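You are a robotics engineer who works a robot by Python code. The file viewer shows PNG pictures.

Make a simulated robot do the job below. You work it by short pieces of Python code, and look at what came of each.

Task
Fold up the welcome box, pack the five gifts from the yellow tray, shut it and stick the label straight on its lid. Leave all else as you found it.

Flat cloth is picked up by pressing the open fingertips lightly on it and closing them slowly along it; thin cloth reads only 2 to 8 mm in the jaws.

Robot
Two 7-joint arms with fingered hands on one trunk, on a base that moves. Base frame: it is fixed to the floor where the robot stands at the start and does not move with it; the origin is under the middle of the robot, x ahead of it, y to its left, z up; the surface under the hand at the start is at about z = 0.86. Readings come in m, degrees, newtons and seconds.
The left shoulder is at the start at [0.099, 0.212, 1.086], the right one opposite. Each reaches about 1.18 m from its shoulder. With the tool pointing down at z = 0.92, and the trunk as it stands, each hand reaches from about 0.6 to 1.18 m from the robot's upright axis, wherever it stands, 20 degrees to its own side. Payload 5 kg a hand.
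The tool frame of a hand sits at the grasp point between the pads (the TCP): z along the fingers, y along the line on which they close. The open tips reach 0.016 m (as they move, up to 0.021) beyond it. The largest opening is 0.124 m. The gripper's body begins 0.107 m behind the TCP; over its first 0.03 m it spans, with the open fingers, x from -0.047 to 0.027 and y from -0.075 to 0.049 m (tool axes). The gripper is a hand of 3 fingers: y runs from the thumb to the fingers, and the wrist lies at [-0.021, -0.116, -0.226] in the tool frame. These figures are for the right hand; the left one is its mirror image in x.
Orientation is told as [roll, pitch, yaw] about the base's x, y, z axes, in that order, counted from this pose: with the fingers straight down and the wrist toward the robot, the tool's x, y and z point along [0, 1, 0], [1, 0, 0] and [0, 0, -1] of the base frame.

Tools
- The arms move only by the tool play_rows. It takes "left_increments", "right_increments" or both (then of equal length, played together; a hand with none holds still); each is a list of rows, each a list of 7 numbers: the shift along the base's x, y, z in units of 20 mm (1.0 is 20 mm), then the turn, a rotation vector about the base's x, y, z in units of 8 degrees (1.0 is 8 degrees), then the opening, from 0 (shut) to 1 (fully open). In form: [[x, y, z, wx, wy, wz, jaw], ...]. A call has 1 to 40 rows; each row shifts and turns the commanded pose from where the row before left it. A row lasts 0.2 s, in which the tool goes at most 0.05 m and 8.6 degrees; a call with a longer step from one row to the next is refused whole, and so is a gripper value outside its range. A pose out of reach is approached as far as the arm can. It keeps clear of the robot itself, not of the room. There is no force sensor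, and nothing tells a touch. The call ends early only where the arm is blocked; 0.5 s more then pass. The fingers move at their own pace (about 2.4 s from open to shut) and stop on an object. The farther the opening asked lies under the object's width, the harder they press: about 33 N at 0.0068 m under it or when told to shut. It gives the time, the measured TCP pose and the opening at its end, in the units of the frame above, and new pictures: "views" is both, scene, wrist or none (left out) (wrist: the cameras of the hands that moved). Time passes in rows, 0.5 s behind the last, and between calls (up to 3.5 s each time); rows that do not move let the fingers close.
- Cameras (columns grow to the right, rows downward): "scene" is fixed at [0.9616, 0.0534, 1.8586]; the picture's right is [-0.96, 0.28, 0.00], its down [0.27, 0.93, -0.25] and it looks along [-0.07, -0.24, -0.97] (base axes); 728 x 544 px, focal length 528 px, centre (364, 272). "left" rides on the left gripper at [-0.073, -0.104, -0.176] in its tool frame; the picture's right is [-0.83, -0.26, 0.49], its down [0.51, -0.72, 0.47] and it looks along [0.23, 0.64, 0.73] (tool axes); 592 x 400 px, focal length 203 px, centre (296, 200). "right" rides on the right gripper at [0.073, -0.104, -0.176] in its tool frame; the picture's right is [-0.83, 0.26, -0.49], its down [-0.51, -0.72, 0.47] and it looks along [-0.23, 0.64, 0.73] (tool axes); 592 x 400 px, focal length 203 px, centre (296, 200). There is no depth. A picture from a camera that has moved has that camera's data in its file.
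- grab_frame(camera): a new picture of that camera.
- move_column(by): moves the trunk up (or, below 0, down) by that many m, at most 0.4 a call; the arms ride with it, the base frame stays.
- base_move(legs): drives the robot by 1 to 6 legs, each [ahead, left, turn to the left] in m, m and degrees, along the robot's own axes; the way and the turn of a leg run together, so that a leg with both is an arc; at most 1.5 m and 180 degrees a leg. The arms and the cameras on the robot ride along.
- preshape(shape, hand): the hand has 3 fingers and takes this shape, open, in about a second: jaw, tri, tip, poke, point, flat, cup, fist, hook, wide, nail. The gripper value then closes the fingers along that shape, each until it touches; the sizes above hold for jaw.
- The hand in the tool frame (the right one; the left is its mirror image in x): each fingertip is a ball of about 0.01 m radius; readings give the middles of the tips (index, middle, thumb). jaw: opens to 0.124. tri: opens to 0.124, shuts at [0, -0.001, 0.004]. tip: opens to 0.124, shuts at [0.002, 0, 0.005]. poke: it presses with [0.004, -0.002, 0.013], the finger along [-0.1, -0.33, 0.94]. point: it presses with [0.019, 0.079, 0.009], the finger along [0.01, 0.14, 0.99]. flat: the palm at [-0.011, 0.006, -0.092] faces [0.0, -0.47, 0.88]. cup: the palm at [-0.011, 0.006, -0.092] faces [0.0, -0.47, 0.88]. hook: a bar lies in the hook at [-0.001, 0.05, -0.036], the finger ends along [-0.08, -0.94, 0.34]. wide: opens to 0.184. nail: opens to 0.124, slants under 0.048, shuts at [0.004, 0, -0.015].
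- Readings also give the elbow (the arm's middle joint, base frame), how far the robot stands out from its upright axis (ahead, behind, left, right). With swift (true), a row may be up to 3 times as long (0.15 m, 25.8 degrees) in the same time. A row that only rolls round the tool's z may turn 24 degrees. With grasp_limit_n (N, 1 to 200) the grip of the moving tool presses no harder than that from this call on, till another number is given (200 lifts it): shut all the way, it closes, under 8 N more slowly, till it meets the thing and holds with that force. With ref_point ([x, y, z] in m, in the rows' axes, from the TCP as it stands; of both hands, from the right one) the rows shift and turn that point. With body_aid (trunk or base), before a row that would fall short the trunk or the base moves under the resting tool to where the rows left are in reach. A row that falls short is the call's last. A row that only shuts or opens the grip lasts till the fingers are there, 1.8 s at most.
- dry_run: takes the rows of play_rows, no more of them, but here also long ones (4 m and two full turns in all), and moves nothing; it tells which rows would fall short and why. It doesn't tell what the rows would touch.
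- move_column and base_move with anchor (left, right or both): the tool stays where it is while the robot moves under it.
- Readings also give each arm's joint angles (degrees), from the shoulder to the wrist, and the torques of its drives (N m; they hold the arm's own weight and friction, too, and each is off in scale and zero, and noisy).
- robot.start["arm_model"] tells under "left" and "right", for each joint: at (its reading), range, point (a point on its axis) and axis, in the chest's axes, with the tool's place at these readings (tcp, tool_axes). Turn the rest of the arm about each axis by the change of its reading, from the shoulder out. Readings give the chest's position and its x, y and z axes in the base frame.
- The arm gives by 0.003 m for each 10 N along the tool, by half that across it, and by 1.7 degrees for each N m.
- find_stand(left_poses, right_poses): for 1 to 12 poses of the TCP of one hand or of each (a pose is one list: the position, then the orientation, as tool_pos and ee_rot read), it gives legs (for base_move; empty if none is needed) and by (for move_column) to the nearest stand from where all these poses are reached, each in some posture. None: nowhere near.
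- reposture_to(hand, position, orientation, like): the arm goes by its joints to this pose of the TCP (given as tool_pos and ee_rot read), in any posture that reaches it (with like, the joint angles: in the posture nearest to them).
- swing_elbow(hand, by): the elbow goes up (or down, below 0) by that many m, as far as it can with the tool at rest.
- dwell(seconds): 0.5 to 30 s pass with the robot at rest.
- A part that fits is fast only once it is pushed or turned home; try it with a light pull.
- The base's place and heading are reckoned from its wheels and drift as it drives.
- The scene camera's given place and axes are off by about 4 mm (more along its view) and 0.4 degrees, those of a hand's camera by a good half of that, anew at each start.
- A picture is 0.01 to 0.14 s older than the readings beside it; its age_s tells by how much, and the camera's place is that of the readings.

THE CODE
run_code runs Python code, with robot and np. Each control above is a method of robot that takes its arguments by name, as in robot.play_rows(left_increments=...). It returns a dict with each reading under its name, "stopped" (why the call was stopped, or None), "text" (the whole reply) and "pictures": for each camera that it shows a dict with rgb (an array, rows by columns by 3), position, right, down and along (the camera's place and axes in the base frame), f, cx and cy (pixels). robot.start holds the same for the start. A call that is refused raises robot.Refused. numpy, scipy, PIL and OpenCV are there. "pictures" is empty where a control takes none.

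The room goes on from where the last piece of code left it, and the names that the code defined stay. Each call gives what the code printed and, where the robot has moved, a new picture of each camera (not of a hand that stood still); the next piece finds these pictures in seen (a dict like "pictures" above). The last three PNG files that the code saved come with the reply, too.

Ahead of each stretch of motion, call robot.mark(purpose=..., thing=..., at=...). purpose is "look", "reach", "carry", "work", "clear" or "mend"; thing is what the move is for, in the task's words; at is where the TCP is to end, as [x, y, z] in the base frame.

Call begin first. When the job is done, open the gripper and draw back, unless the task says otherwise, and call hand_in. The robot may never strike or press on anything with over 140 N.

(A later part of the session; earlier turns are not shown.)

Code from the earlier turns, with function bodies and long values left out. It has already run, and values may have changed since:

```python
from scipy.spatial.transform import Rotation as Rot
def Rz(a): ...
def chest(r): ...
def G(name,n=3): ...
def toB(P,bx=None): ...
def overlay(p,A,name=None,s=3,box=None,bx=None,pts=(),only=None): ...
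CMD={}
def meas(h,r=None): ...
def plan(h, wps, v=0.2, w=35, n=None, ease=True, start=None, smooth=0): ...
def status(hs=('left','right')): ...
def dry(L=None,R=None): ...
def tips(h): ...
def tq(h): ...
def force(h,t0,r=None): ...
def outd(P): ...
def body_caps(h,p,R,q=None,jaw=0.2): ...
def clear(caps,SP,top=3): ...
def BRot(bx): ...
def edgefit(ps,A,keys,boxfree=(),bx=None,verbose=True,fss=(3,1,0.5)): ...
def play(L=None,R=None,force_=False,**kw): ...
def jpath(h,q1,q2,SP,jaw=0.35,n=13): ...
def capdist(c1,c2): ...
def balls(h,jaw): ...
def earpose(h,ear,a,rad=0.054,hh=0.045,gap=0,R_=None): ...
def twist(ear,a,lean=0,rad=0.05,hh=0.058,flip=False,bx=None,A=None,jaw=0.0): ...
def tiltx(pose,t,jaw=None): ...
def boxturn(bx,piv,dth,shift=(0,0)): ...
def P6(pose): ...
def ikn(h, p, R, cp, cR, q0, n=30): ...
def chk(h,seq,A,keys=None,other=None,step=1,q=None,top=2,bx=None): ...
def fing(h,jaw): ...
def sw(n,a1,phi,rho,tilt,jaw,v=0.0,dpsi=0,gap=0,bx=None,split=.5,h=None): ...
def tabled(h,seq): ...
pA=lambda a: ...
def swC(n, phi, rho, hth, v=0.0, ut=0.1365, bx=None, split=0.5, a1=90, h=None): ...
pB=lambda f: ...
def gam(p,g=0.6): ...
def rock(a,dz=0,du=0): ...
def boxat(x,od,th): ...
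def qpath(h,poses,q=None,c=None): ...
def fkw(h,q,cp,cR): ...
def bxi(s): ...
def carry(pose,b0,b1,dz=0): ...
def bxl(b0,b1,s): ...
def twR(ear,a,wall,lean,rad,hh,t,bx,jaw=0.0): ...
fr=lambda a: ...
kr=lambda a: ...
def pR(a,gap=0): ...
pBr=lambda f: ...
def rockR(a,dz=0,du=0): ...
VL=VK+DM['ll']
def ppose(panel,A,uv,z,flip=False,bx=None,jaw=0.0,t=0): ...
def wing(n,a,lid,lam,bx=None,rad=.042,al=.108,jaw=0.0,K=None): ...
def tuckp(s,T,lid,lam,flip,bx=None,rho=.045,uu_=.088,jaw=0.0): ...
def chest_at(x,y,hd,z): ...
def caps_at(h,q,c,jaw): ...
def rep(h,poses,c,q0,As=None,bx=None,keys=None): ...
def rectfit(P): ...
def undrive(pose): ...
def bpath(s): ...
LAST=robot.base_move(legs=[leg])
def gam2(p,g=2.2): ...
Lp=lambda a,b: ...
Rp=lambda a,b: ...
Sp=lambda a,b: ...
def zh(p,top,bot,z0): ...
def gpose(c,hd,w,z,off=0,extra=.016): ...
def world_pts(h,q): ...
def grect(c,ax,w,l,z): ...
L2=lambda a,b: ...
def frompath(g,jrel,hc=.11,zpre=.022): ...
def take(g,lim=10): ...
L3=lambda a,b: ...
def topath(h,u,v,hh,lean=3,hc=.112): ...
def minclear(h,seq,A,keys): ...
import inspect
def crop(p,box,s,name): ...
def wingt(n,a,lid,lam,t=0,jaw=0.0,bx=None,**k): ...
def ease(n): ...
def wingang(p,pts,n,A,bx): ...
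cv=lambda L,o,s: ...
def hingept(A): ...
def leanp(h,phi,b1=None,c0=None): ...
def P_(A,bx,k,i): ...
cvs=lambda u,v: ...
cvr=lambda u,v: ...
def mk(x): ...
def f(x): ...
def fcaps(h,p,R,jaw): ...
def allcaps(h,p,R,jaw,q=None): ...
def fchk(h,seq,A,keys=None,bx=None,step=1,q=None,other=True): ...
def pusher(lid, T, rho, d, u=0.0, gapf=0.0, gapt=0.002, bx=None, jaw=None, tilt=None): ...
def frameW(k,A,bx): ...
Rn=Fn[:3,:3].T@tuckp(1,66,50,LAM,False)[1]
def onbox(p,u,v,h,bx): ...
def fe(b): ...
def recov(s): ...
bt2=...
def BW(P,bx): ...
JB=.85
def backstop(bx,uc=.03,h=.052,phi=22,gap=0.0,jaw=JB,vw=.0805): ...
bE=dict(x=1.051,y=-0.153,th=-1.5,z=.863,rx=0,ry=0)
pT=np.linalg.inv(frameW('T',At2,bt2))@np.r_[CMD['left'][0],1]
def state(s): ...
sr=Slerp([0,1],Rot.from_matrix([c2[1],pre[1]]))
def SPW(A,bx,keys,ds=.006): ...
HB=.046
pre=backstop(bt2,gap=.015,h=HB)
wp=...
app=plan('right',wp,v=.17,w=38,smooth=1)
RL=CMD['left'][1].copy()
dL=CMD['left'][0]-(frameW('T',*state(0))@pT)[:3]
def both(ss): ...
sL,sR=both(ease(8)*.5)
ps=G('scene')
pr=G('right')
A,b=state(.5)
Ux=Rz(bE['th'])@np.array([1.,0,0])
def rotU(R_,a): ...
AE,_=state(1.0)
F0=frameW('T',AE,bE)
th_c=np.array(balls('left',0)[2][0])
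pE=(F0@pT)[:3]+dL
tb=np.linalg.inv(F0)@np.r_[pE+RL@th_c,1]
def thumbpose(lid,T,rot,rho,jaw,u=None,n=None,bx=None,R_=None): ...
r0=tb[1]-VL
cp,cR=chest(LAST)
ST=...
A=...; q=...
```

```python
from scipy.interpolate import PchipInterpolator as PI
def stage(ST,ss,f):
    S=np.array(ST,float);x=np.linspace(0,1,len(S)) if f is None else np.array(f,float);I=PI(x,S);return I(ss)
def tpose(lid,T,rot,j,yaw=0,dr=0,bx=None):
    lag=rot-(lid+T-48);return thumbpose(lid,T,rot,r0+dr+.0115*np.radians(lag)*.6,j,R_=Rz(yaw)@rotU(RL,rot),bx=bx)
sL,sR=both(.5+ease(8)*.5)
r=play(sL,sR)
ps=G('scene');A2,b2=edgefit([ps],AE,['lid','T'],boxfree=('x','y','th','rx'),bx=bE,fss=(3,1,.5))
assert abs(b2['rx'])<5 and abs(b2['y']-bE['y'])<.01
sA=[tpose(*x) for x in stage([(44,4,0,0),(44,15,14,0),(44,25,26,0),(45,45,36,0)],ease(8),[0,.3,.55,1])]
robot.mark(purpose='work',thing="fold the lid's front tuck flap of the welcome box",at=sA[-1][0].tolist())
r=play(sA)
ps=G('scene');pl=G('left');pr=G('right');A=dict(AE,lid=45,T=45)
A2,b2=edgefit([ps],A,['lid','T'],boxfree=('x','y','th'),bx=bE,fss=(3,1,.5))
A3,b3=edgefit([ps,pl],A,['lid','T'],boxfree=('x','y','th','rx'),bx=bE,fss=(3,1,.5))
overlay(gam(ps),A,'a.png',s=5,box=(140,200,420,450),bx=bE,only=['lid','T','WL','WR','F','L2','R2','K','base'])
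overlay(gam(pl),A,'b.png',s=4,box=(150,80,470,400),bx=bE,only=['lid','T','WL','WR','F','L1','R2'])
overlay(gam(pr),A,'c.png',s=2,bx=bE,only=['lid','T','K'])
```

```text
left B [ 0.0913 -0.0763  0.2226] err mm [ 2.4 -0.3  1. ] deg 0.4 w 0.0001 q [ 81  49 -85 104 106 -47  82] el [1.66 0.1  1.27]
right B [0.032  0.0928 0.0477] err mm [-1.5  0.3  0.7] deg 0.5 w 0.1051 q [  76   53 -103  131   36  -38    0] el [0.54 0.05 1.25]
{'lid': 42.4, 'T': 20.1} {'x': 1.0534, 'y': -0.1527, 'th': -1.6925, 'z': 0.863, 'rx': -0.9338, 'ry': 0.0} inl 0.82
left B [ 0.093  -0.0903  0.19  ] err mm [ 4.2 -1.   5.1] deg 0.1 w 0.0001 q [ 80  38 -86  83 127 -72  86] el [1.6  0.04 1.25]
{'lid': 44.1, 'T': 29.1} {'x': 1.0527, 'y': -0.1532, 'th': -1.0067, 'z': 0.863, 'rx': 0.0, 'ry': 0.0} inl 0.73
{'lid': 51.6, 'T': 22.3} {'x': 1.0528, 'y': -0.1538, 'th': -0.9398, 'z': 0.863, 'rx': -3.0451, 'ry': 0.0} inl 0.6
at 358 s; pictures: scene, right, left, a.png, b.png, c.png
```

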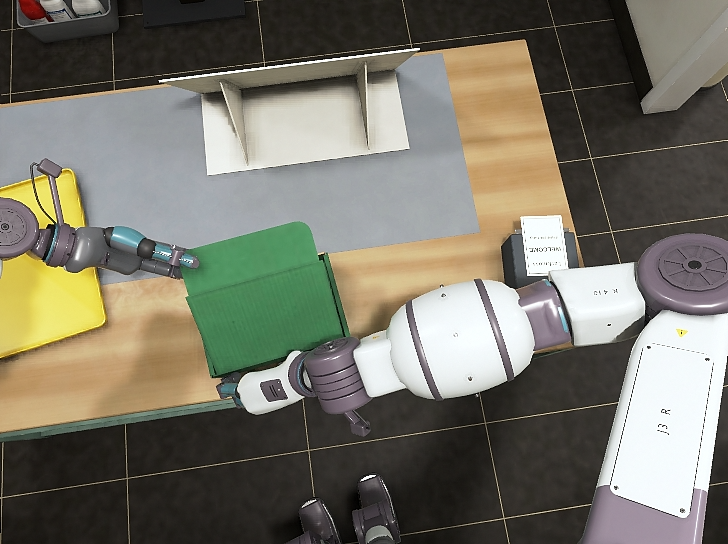

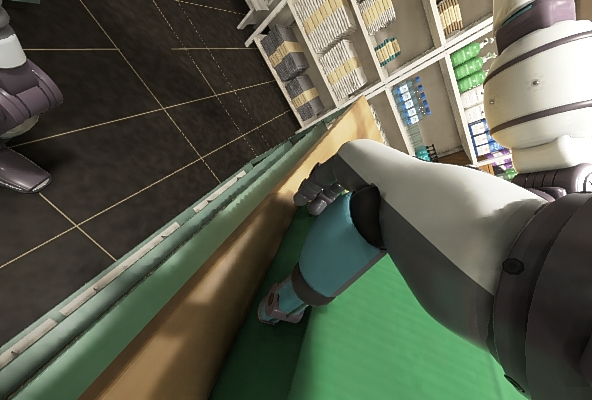

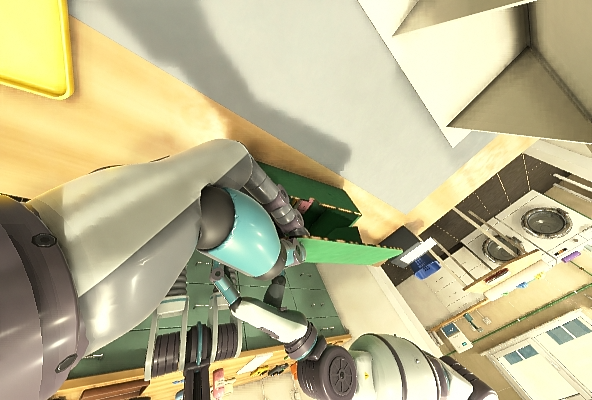

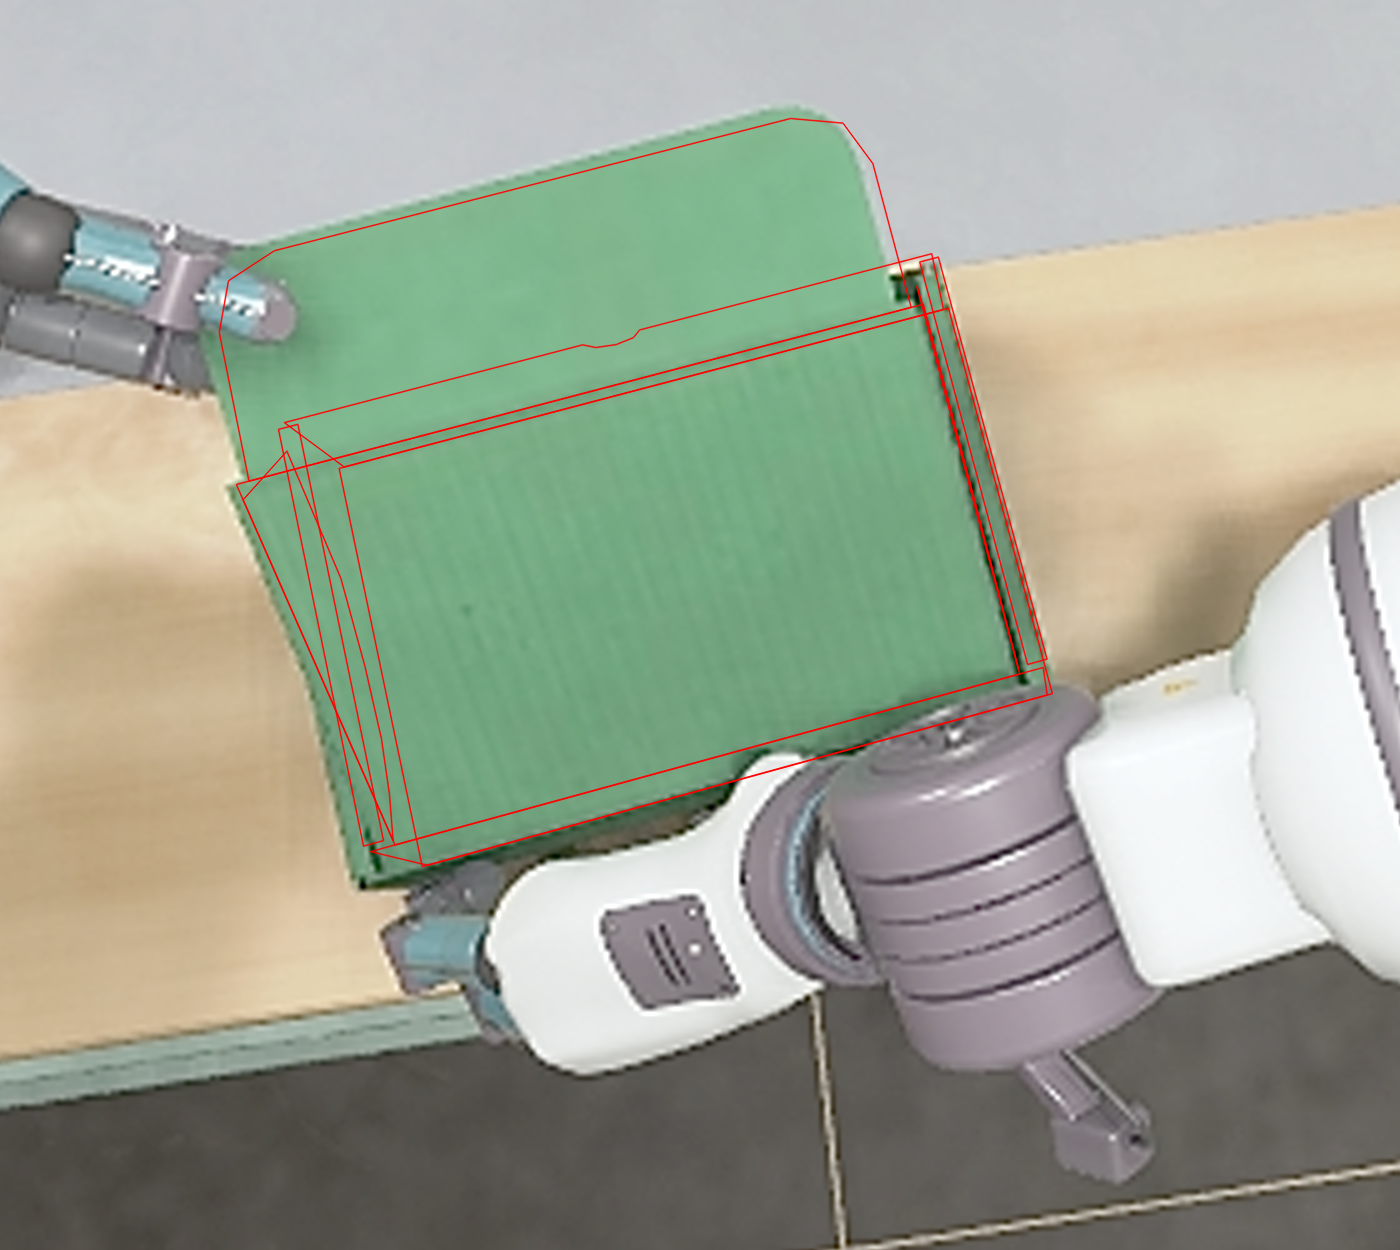

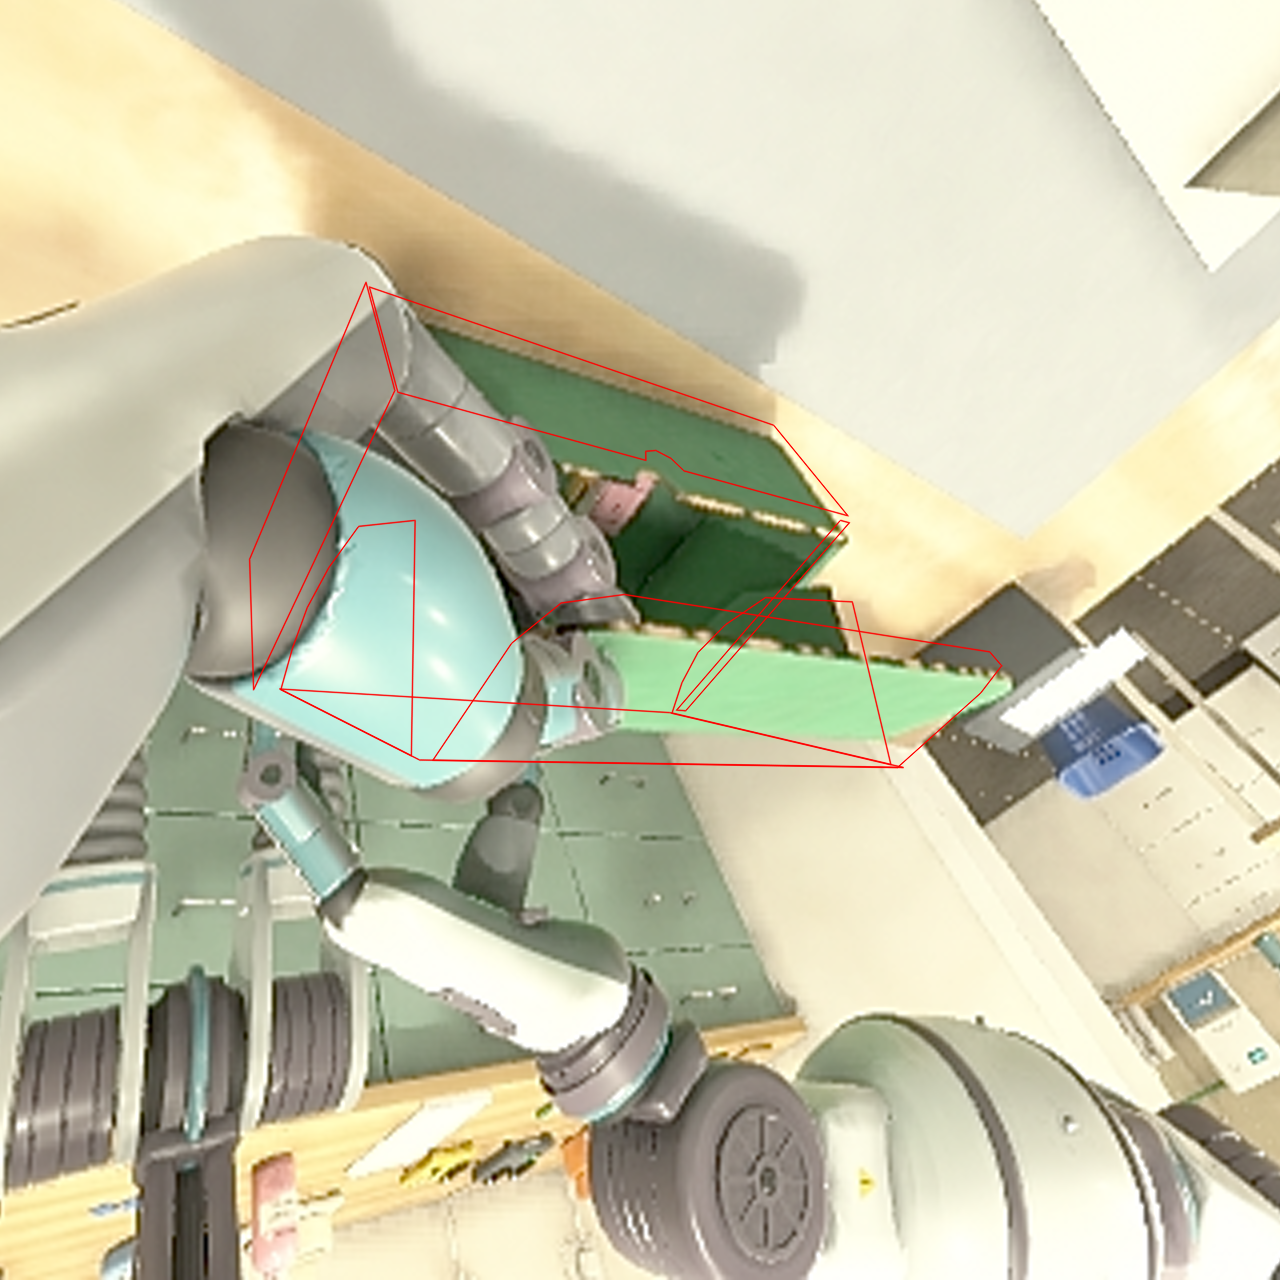

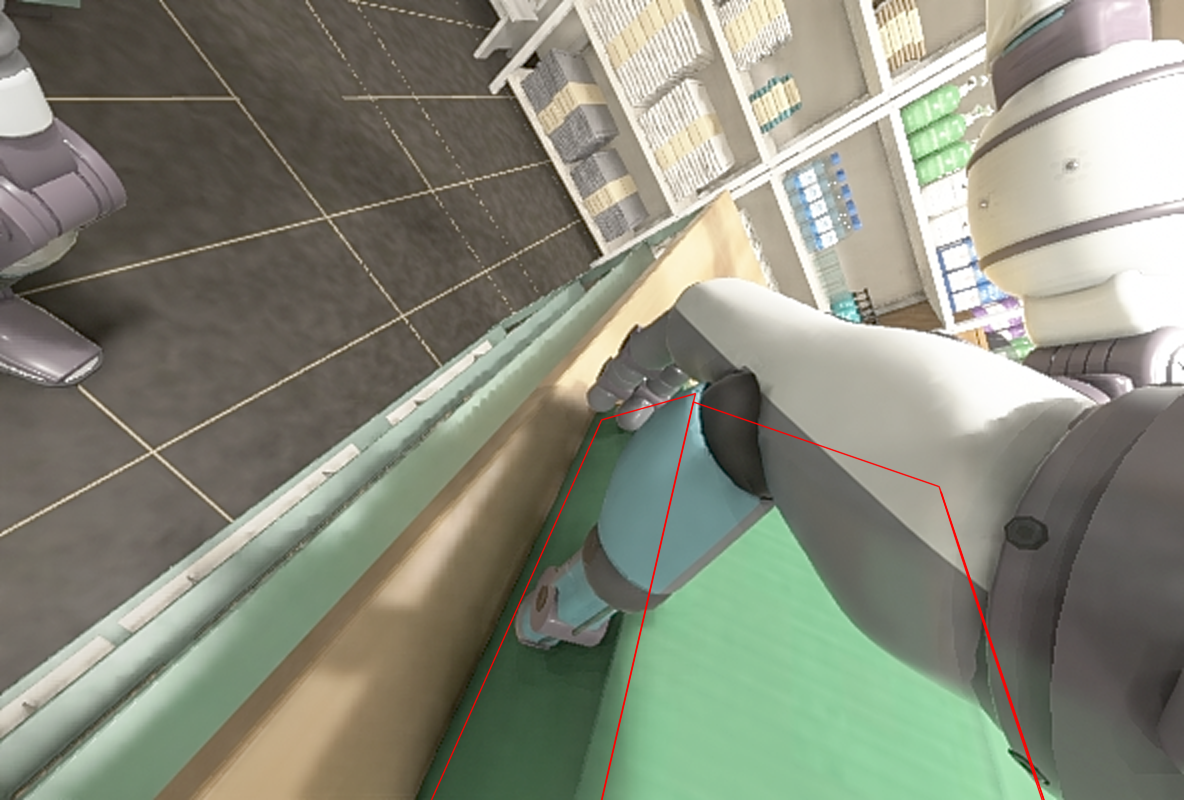

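```python
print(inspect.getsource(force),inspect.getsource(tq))
status()
print({k:v for k,v in LAST.items() if 'torq' in k or 'fingertips' in k})
for init in ((52,22,-3),(48,30,0),(55,15,-5)):
    A3,b3=edgefit([ps,pl],dict(A,lid=init[0],T=init[1]),['lid','T'],boxfree=('x','y','z','th','rx','ry'),bx=dict(bE,rx=init[2]),fss=(3,1,.5))
A3,b3=edgefit([ps,pl],dict(A,lid=52,T=22),['lid','T'],boxfree=('x','y','z','th','rx','ry'),bx=dict(bE,rx=-3),fss=(3,1,.5))
Ft=frameW('T',A3,b3);p,R_=meas('left')
for t_ in tips('left'): q=np.linalg.inv(Ft)@np.r_[t_,1];print('tip u,rho,n',q[0].round(4),(q[1]-VL).round(4),q[2].round(4))
print(np.degrees(Rot.from_matrix(Ft[:3,:3].T@R_@Rn.T).as_rotvec()))
print([( (t_-[b3['x'],b3['y'],b3['z']])@BRot(b3)).round(4) for t_ in tips('right')])
overlay(gam(ps),A3,'a.png',s=6,box=(160,205,380,400),bx=b3,only=['lid','T','WL','WR','F','L2','R2','K','base'])
overlay(gam(pl),A3,'b.png',s=7,box=(240,140,430,290),bx=b3,only=['lid','T','WL','WR','F','L1','R2'])
overlay(gam(pr),A3,'c.png',s=3,box=(180,160,500,400),bx=b3,only=['lid','T','K'])
```

```text
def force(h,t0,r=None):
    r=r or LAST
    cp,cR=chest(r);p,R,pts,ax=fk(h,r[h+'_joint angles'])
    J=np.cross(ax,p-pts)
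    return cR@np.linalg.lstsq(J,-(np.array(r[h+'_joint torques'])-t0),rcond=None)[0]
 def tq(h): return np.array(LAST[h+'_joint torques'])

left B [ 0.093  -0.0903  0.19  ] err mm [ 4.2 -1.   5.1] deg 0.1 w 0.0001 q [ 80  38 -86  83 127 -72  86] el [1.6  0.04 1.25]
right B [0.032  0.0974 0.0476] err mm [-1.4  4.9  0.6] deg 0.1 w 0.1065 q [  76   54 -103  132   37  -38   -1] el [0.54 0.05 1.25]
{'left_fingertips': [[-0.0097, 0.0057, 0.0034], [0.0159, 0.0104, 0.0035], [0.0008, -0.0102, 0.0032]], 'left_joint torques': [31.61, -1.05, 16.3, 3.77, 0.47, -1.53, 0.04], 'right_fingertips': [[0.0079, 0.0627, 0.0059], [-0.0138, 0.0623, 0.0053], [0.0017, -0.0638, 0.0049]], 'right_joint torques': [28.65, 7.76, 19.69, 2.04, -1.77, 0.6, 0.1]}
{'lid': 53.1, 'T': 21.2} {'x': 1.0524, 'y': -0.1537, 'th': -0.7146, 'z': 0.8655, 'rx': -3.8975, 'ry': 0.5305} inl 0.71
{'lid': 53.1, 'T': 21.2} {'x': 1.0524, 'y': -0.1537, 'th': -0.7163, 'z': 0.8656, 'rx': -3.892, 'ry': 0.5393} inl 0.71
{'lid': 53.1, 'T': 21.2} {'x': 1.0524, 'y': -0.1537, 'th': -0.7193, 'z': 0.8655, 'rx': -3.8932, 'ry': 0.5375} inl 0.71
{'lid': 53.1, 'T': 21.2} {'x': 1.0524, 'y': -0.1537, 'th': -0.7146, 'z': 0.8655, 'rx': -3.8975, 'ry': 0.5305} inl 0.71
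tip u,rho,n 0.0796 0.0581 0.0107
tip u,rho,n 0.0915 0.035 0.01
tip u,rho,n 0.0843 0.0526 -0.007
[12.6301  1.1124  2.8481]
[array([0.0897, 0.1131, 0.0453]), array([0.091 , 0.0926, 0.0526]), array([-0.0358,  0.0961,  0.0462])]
at 358 s; pictures: a.png, b.png, c.png
```

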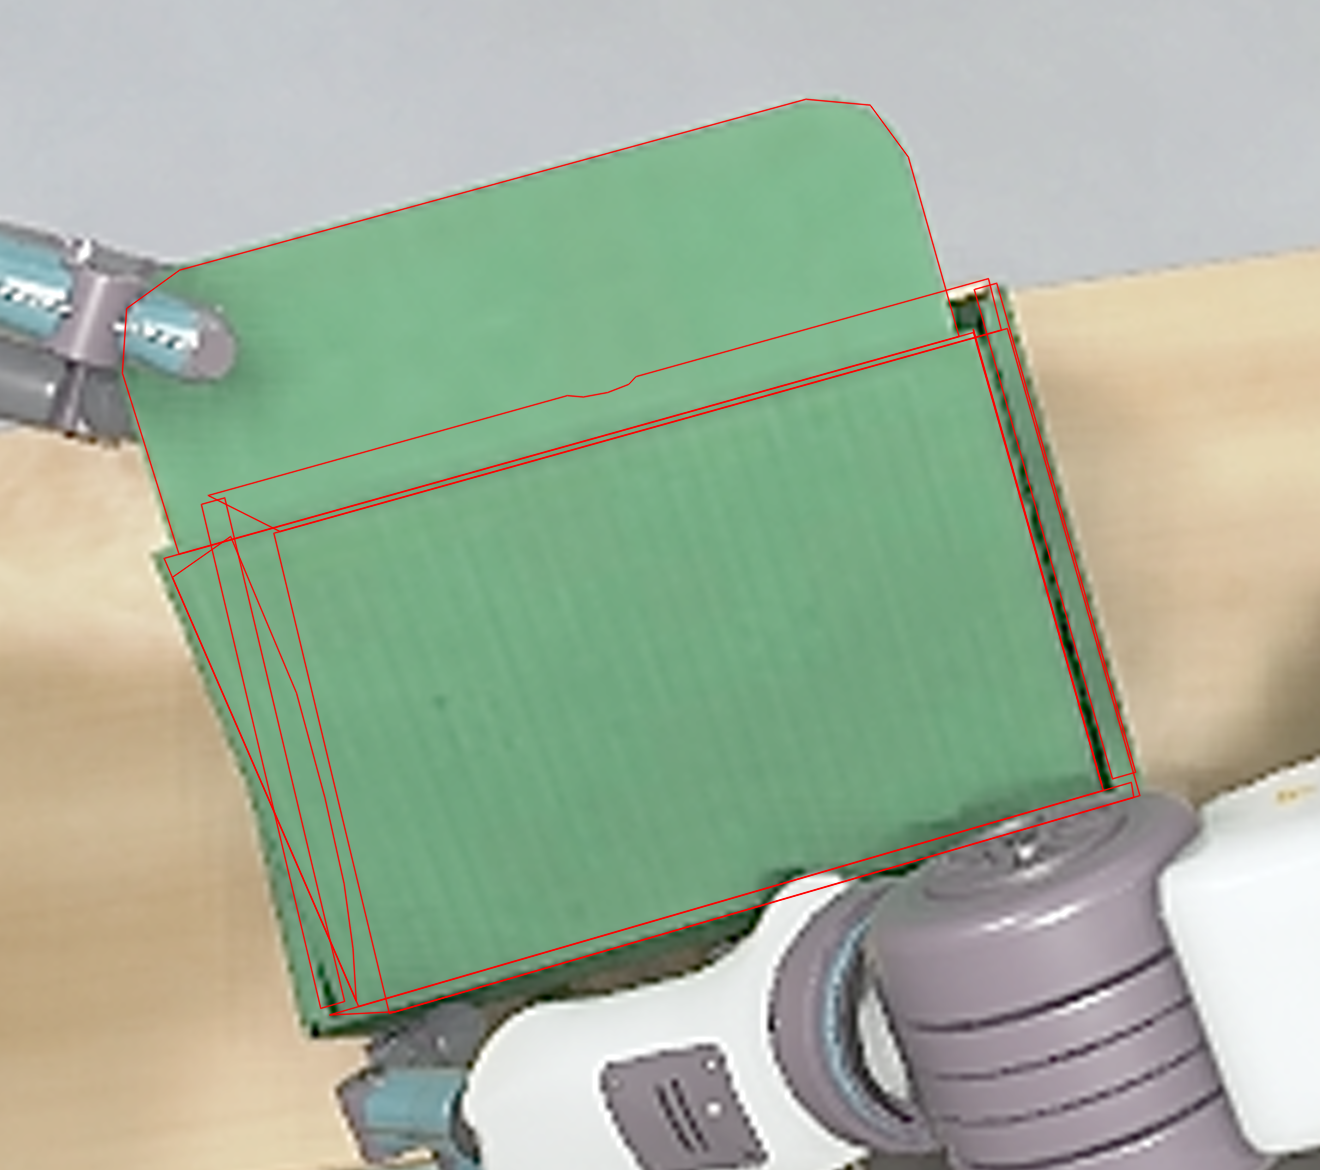

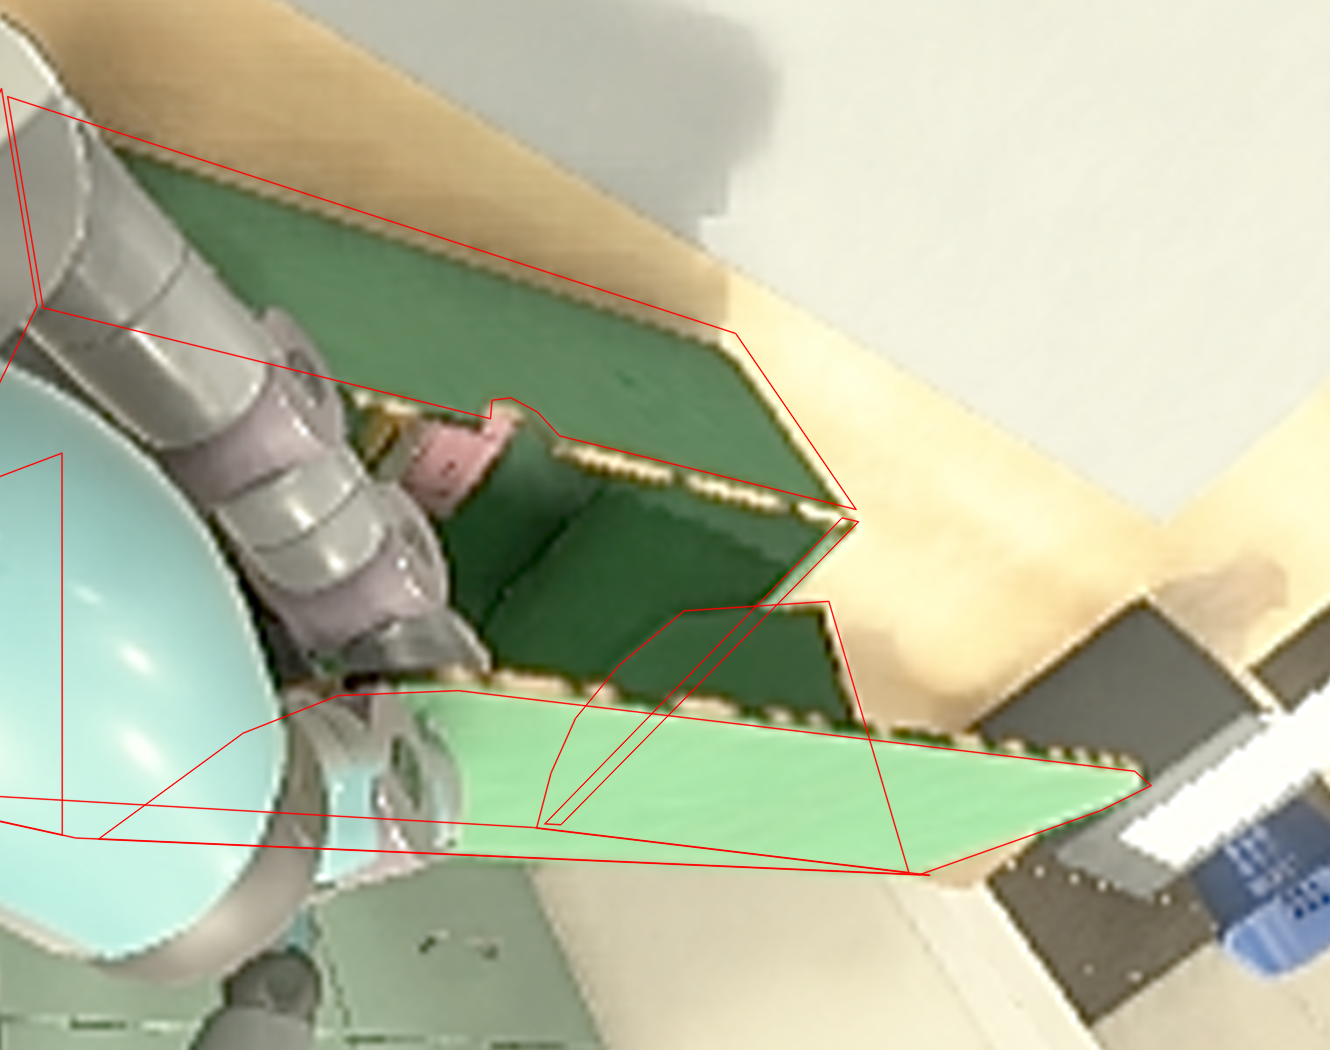

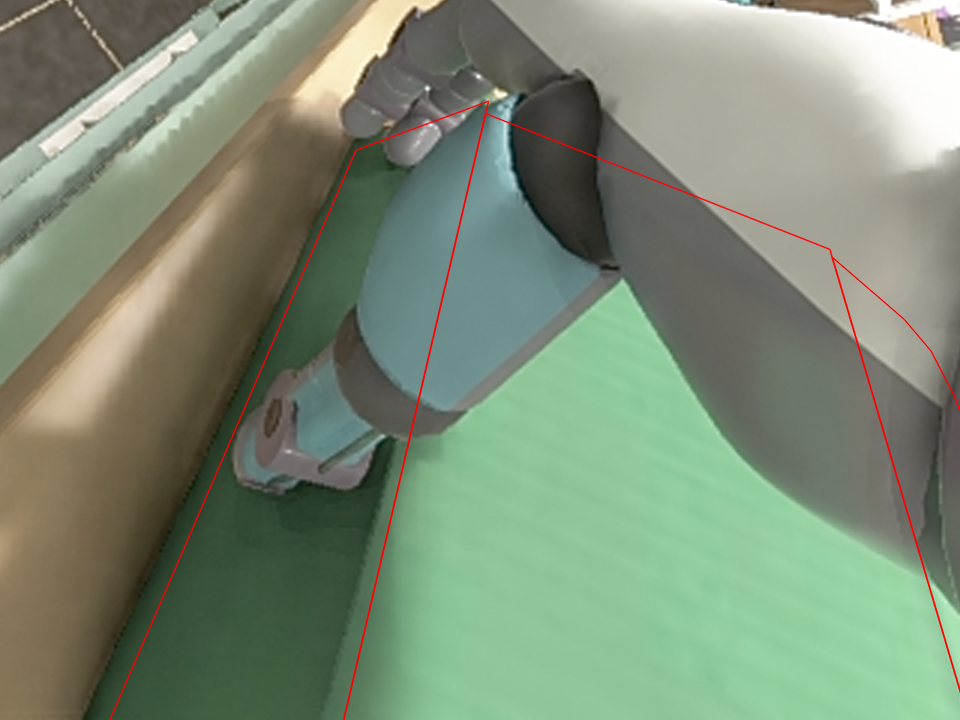

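```python
Ow=BW((0,.0805,-.003),bE);CL0=list(CMD['left']);CR0=list(CMD['right'])
def tiltp(P,d,dr=None):
    Q=Rot.from_rotvec(-Ux*np.radians(d)).as_matrix();Q2=Q if dr is None else Rot.from_rotvec(-Ux*np.radians(dr)).as_matrix()
    return [Ow+Q@(P[0]-Ow),Q2@P[1],P[2]]
c=chest(LAST)
rep('left',[tiltp(CL0,d) for d in(10,20,28,35)],c,LAST['left_joint angles'])
rep('right',[tiltp(CR0,d) for d in(10,20,28,35)],c,LAST['right_joint angles'])
for d in(28,35):
    P=tiltp(CR0,d);cs=allcaps('right',*P);print({k:(round(min(a[2],b_[2])-r_-.86,3),round(float(outd(a)),3)) for k,(a,b_,r_) in cs.items()})
    print(capdist(body_caps('left',*tiltp(CL0,d)[:2]),body_caps('right',*P[:2])))
sL=[tiltp(CL0,35*s) for s in ease(12)];sR=[tiltp(CR0,35*s) for s in ease(12)];print(dry(sL,sR))
for nm,(u,v),h in(('pink dot',(448,467),.026),):print(onbox(pl,240+u/7,140+v/7,h,b3))
```

```text
l [81, 44, -85, 95, 121, -63, 88] 0.0  low 0.182 eas 0.24
   l [81, 50, -85, 107, 113, -55, 89] 0.0  low 0.197 eas 0.3
   l [81, 55, -85, 116, 106, -49, 92] 0.0  low 0.214 eas 0.33
   l [80, 59, -86, 123, 98, -44, 94] 0.0  low 0.211 eas 0.36
   r [68, 54, -101, 135, 18, -43, 3] 0.0  low 0.054 eas 0.44
   r [61, 54, -99, 137, 0, -47, 6] 0.0  low 0.053 eas 0.46
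   r [55, 54, -99, 137, -14, -50, 6] 0.0  low 0.035 eas 0.49
   r [50, 53, -99, 136, -26, -51, 7] 0.0  low 0.024 eas 0.52
{'cam': (np.float64(0.076), 0.142), 'bracket': (np.float64(0.094), 0.148), 'hand': (np.float64(0.061), 0.053), 'neck': (np.float64(0.116), 0.086), 'wrist': (np.float64(0.129), 0.1), 'idx1': (np.float64(0.034), 0.065), 'mid1': (np.float64(0.053), 0.049), 'thumb1': (np.float64(0.047), 0.052), 'i0': (np.float64(0.013), 0.0), 'm0': (np.float64(0.031), -0.015), 't0': (np.float64(0.024), -0.03)}
(0.181, 'mid1', 'mid1')
{'cam': (np.float64(0.049), 0.152), 'bracket': (np.float64(0.067), 0.159), 'hand': (np.float64(0.047), 0.063), 'neck': (np.float64(0.097), 0.104), 'wrist': (np.float64(0.103), 0.126), 'idx1': (np.float64(0.023), 0.074), 'mid1': (np.float64(0.044), 0.061), 'thumb1': (np.float64(0.038), 0.064), 'i0': (np.float64(0.006), 0.003), 'm0': (np.float64(0.027), -0.01), 't0': (np.float64(0.02), -0.026)}
(0.181, 'mid1', 'mid1')
every row is in reach
left fingertips at the last pose, as now bent (base frame): [[1.134, -0.107, 1.108], [1.145, -0.093, 1.09], [1.139, -0.09, 1.114]]
right fingertips at the last pose, as now bent (base frame): [[1.145, -0.025, 0.877], [1.147, -0.037, 0.896], [1.02, -0.035, 0.891]]
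[-0.0328 -0.021   0.026 ]
at 358 s; pictures: scene
```

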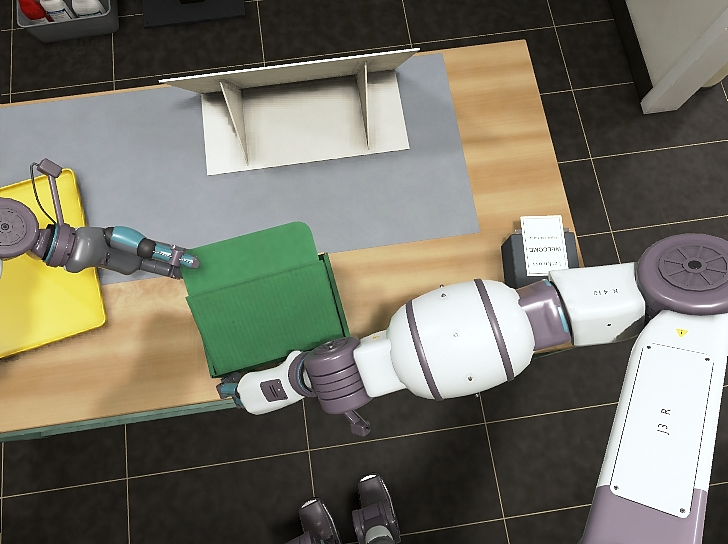

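```python
D1=27
sL=[tiltp(CL0,D1*s) for s in ease(10)];sR=[tiltp(CR0,D1*s) for s in ease(10)]
robot.mark(purpose='mend',thing='tilt the welcome box back so that the gifts slide off its front wall',at=sL[-1][0].tolist())
r=play(sL,sR)
ps=G('scene');pl=G('left');pr=G('right')
def tiltb(b,d):
    Q=Rot.from_rotvec(-Ux*np.radians(d)).as_matrix();o=Ow+Q@(np.array([b['x'],b['y'],b['z']])-Ow);return dict(b,x=o[0],y=o[1],z=o[2],rx=b['rx']-d)
A4,b4=edgefit([ps,pl],A3,['lid','T'],boxfree=('x','y','z','th','rx','ry'),bx=tiltb(b3,D1),fss=(5,3,1,.5));print(tiltb(b3,D1))
overlay(gam(ps),A4,'a.png',s=5,box=(140,205,400,430),bx=b4,only=['lid','T','WL','WR','F','L2','R2','K','base'])
overlay(gam(pl,.5),A4,'b.png',s=7,box=(240,140,430,290),bx=b4,only=['lid','T','WR','F','R2'])
```

```text
left B [0.0919 0.0119 0.2416] err mm [ 1.9 -1.7  3.7] deg 0.4 w 0.0001 q [ 82  55 -86 115 107 -49  91] el [1.69 0.14 1.29]
right B [0.0348 0.1159 0.0317] err mm [ 1.2  2.7 -1.1] deg 0.7 w 0.105 q [ 55  54 -98 137 -11 -49   6] el [0.53 0.11 1.16]
{'lid': 53.9, 'T': 18.2} {'x': 1.0527, 'y': -0.1369, 'th': -0.9683, 'z': 0.9024, 'rx': -28.442, 'ry': 0.133} inl 0.83
{'x': np.float64(1.0527229137777276), 'y': np.float64(-0.14235730331998922), 'th': -0.714574109896124, 'z': np.float64(0.901772115230836), 'rx': -30.897490939615068, 'ry': 0.5304902200883889}
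at 360 s; pictures: scene, right, left, a.png, b.png
```

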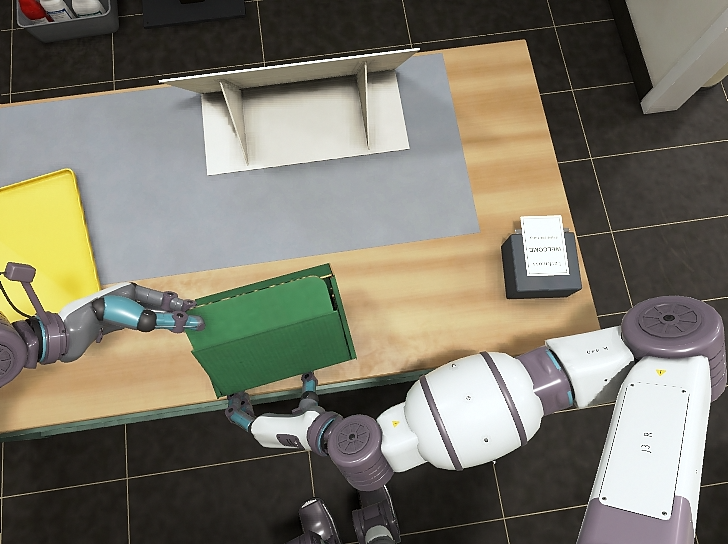

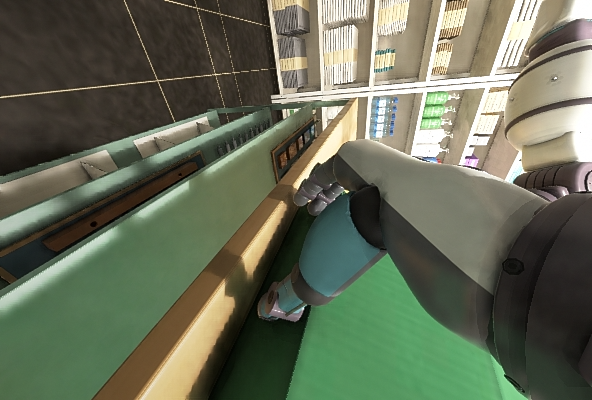

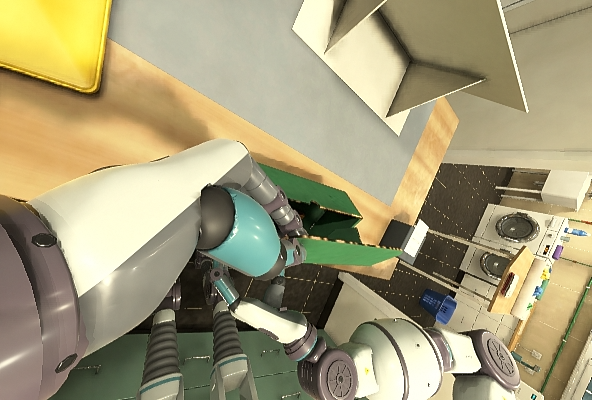

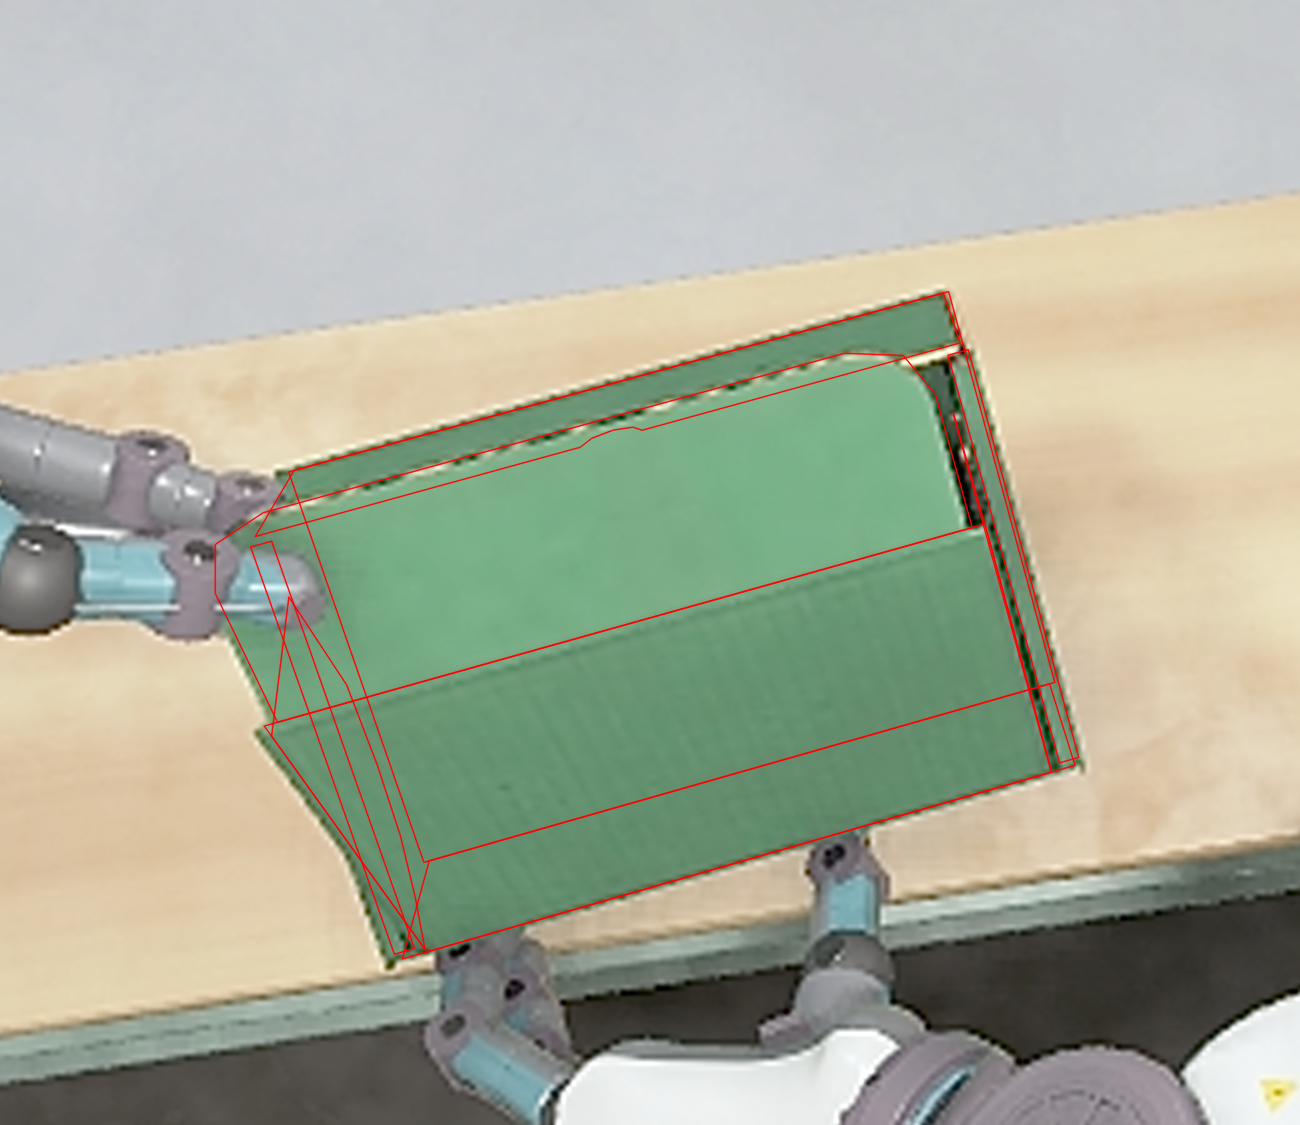

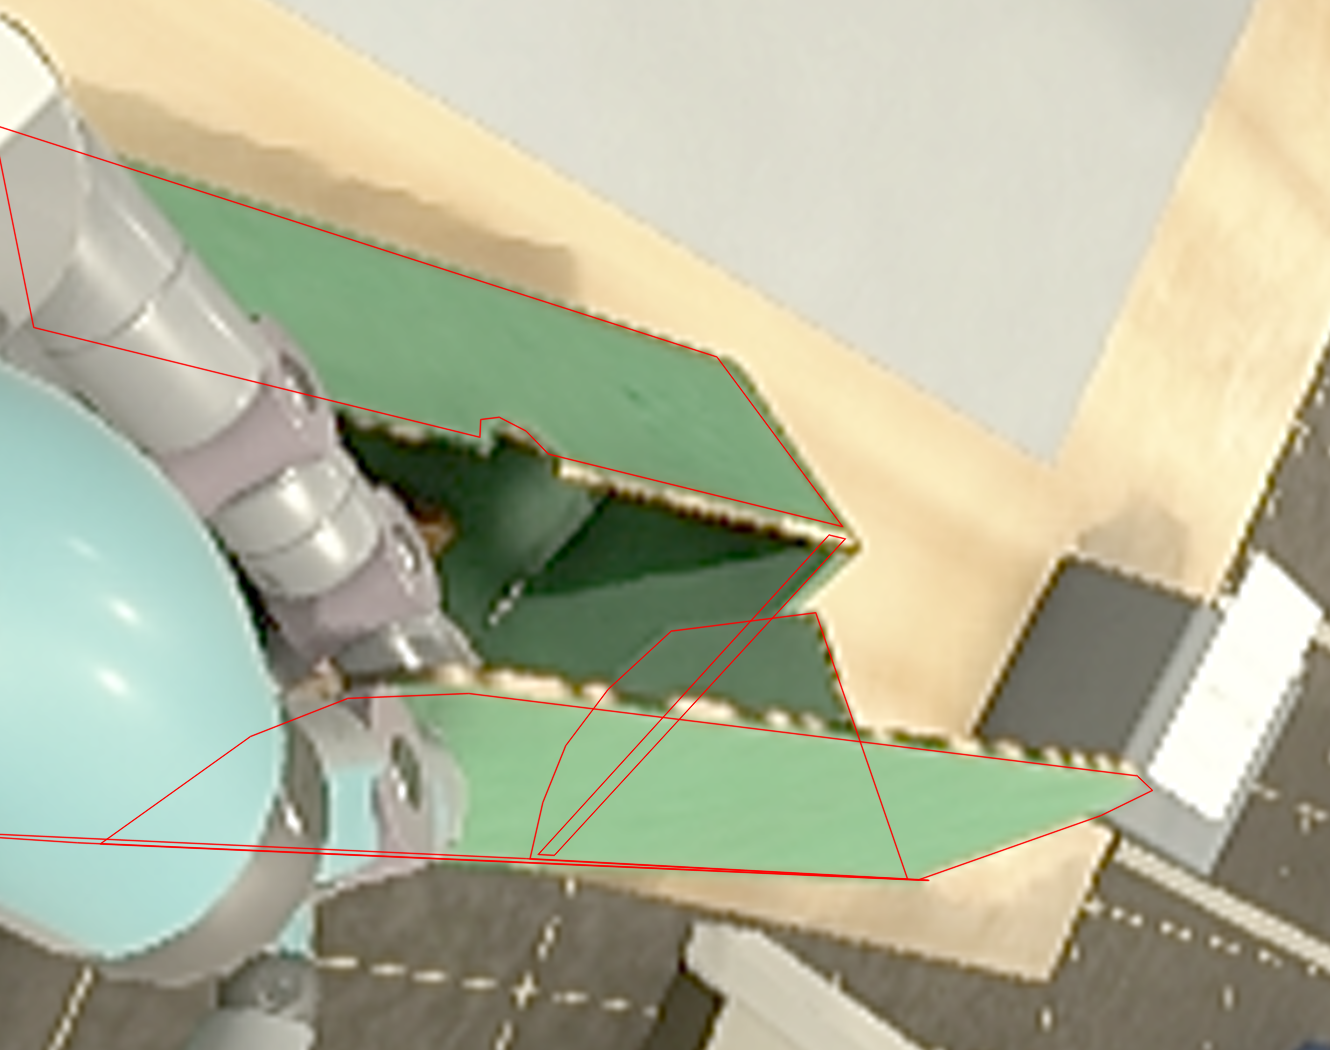

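```python
s1L=[tiltp(CL0,d) for d in(29,32,34.5,35,35)];s1R=[tiltp(CR0,d,dr) for d,dr in((29,28),(32,30),(34.5,31.5),(35,32),(35,32))]
RB=backstop(bE,h=HB+.002,phi=9,gap=-.003)
dR=Rot.from_matrix(RB[1]@CR0[1].T).as_rotvec();dp=RB[0]-CR0[0];print(dp,np.degrees(dR))
s2L=[];s2R=[]
for s in ease(12):
    d=35*(1-s);s2L.append(tiltp(CL0,d))
    P=[CR0[0]+dp*s,Rot.from_rotvec(dR*s).as_matrix()@CR0[1],JB];s2R.append(tiltp(P,d,32*(1-s)))
r=play(s1L+s2L,s1R+s2R)
ps=G('scene');pl=G('left');pr=G('right')
A3,b3=edgefit([ps,pl],dict(A,lid=50,T=28),['lid','T'],boxfree=('x','y','z','th','rx'),bx=dict(bE,rx=-1),fss=(5,3,1,.5))
print(tq('left'),tq('right'),LAST['right_fingertips'])
overlay(gam(ps),A3,'a.png',s=6,box=(160,205,380,400),bx=b3,only=['lid','T','WL','WR','F','L2','R2','K','base'])
overlay(gam(pl,.5),A3,'b.png',s=7,box=(240,140,430,290),bx=b3,only=['lid','T','WR','F','R2'])
```

```text
[-0.0001 -0.0035  0.0039] [12.9577  1.0482  0.2489]
left B [ 0.092  -0.0918  0.1895] err mm [ 3.2 -2.4  4.6] deg 0.6 w 0.0001 q [ 80  39 -86  83 127 -71  86] el [1.6  0.05 1.26]
right B [0.0329 0.0917 0.0504] err mm [-0.5  2.7 -0.6] deg 0.3 w 0.1054 q [  83   51 -107  126   64  -35  -13] el [0.56 0.02 1.28]
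{'lid': 54.8, 'T': 21.3} {'x': 1.0555, 'y': -0.1521, 'th': -0.762, 'z': 0.8679, 'rx': -3.9781, 'ry': 0.0} inl 0.66
[32.5   1.72 17.85  3.15  0.61 -1.18 -0.16] [30.48  5.53 20.21  2.7  -0.84  1.45  0.38] [[0.0087, 0.0626, 0.0049], [-0.014, 0.0609, 0.0045], [0.0018, -0.0625, 0.0037]]
at 364 s; pictures: scene, right, left, a.png, b.png
```

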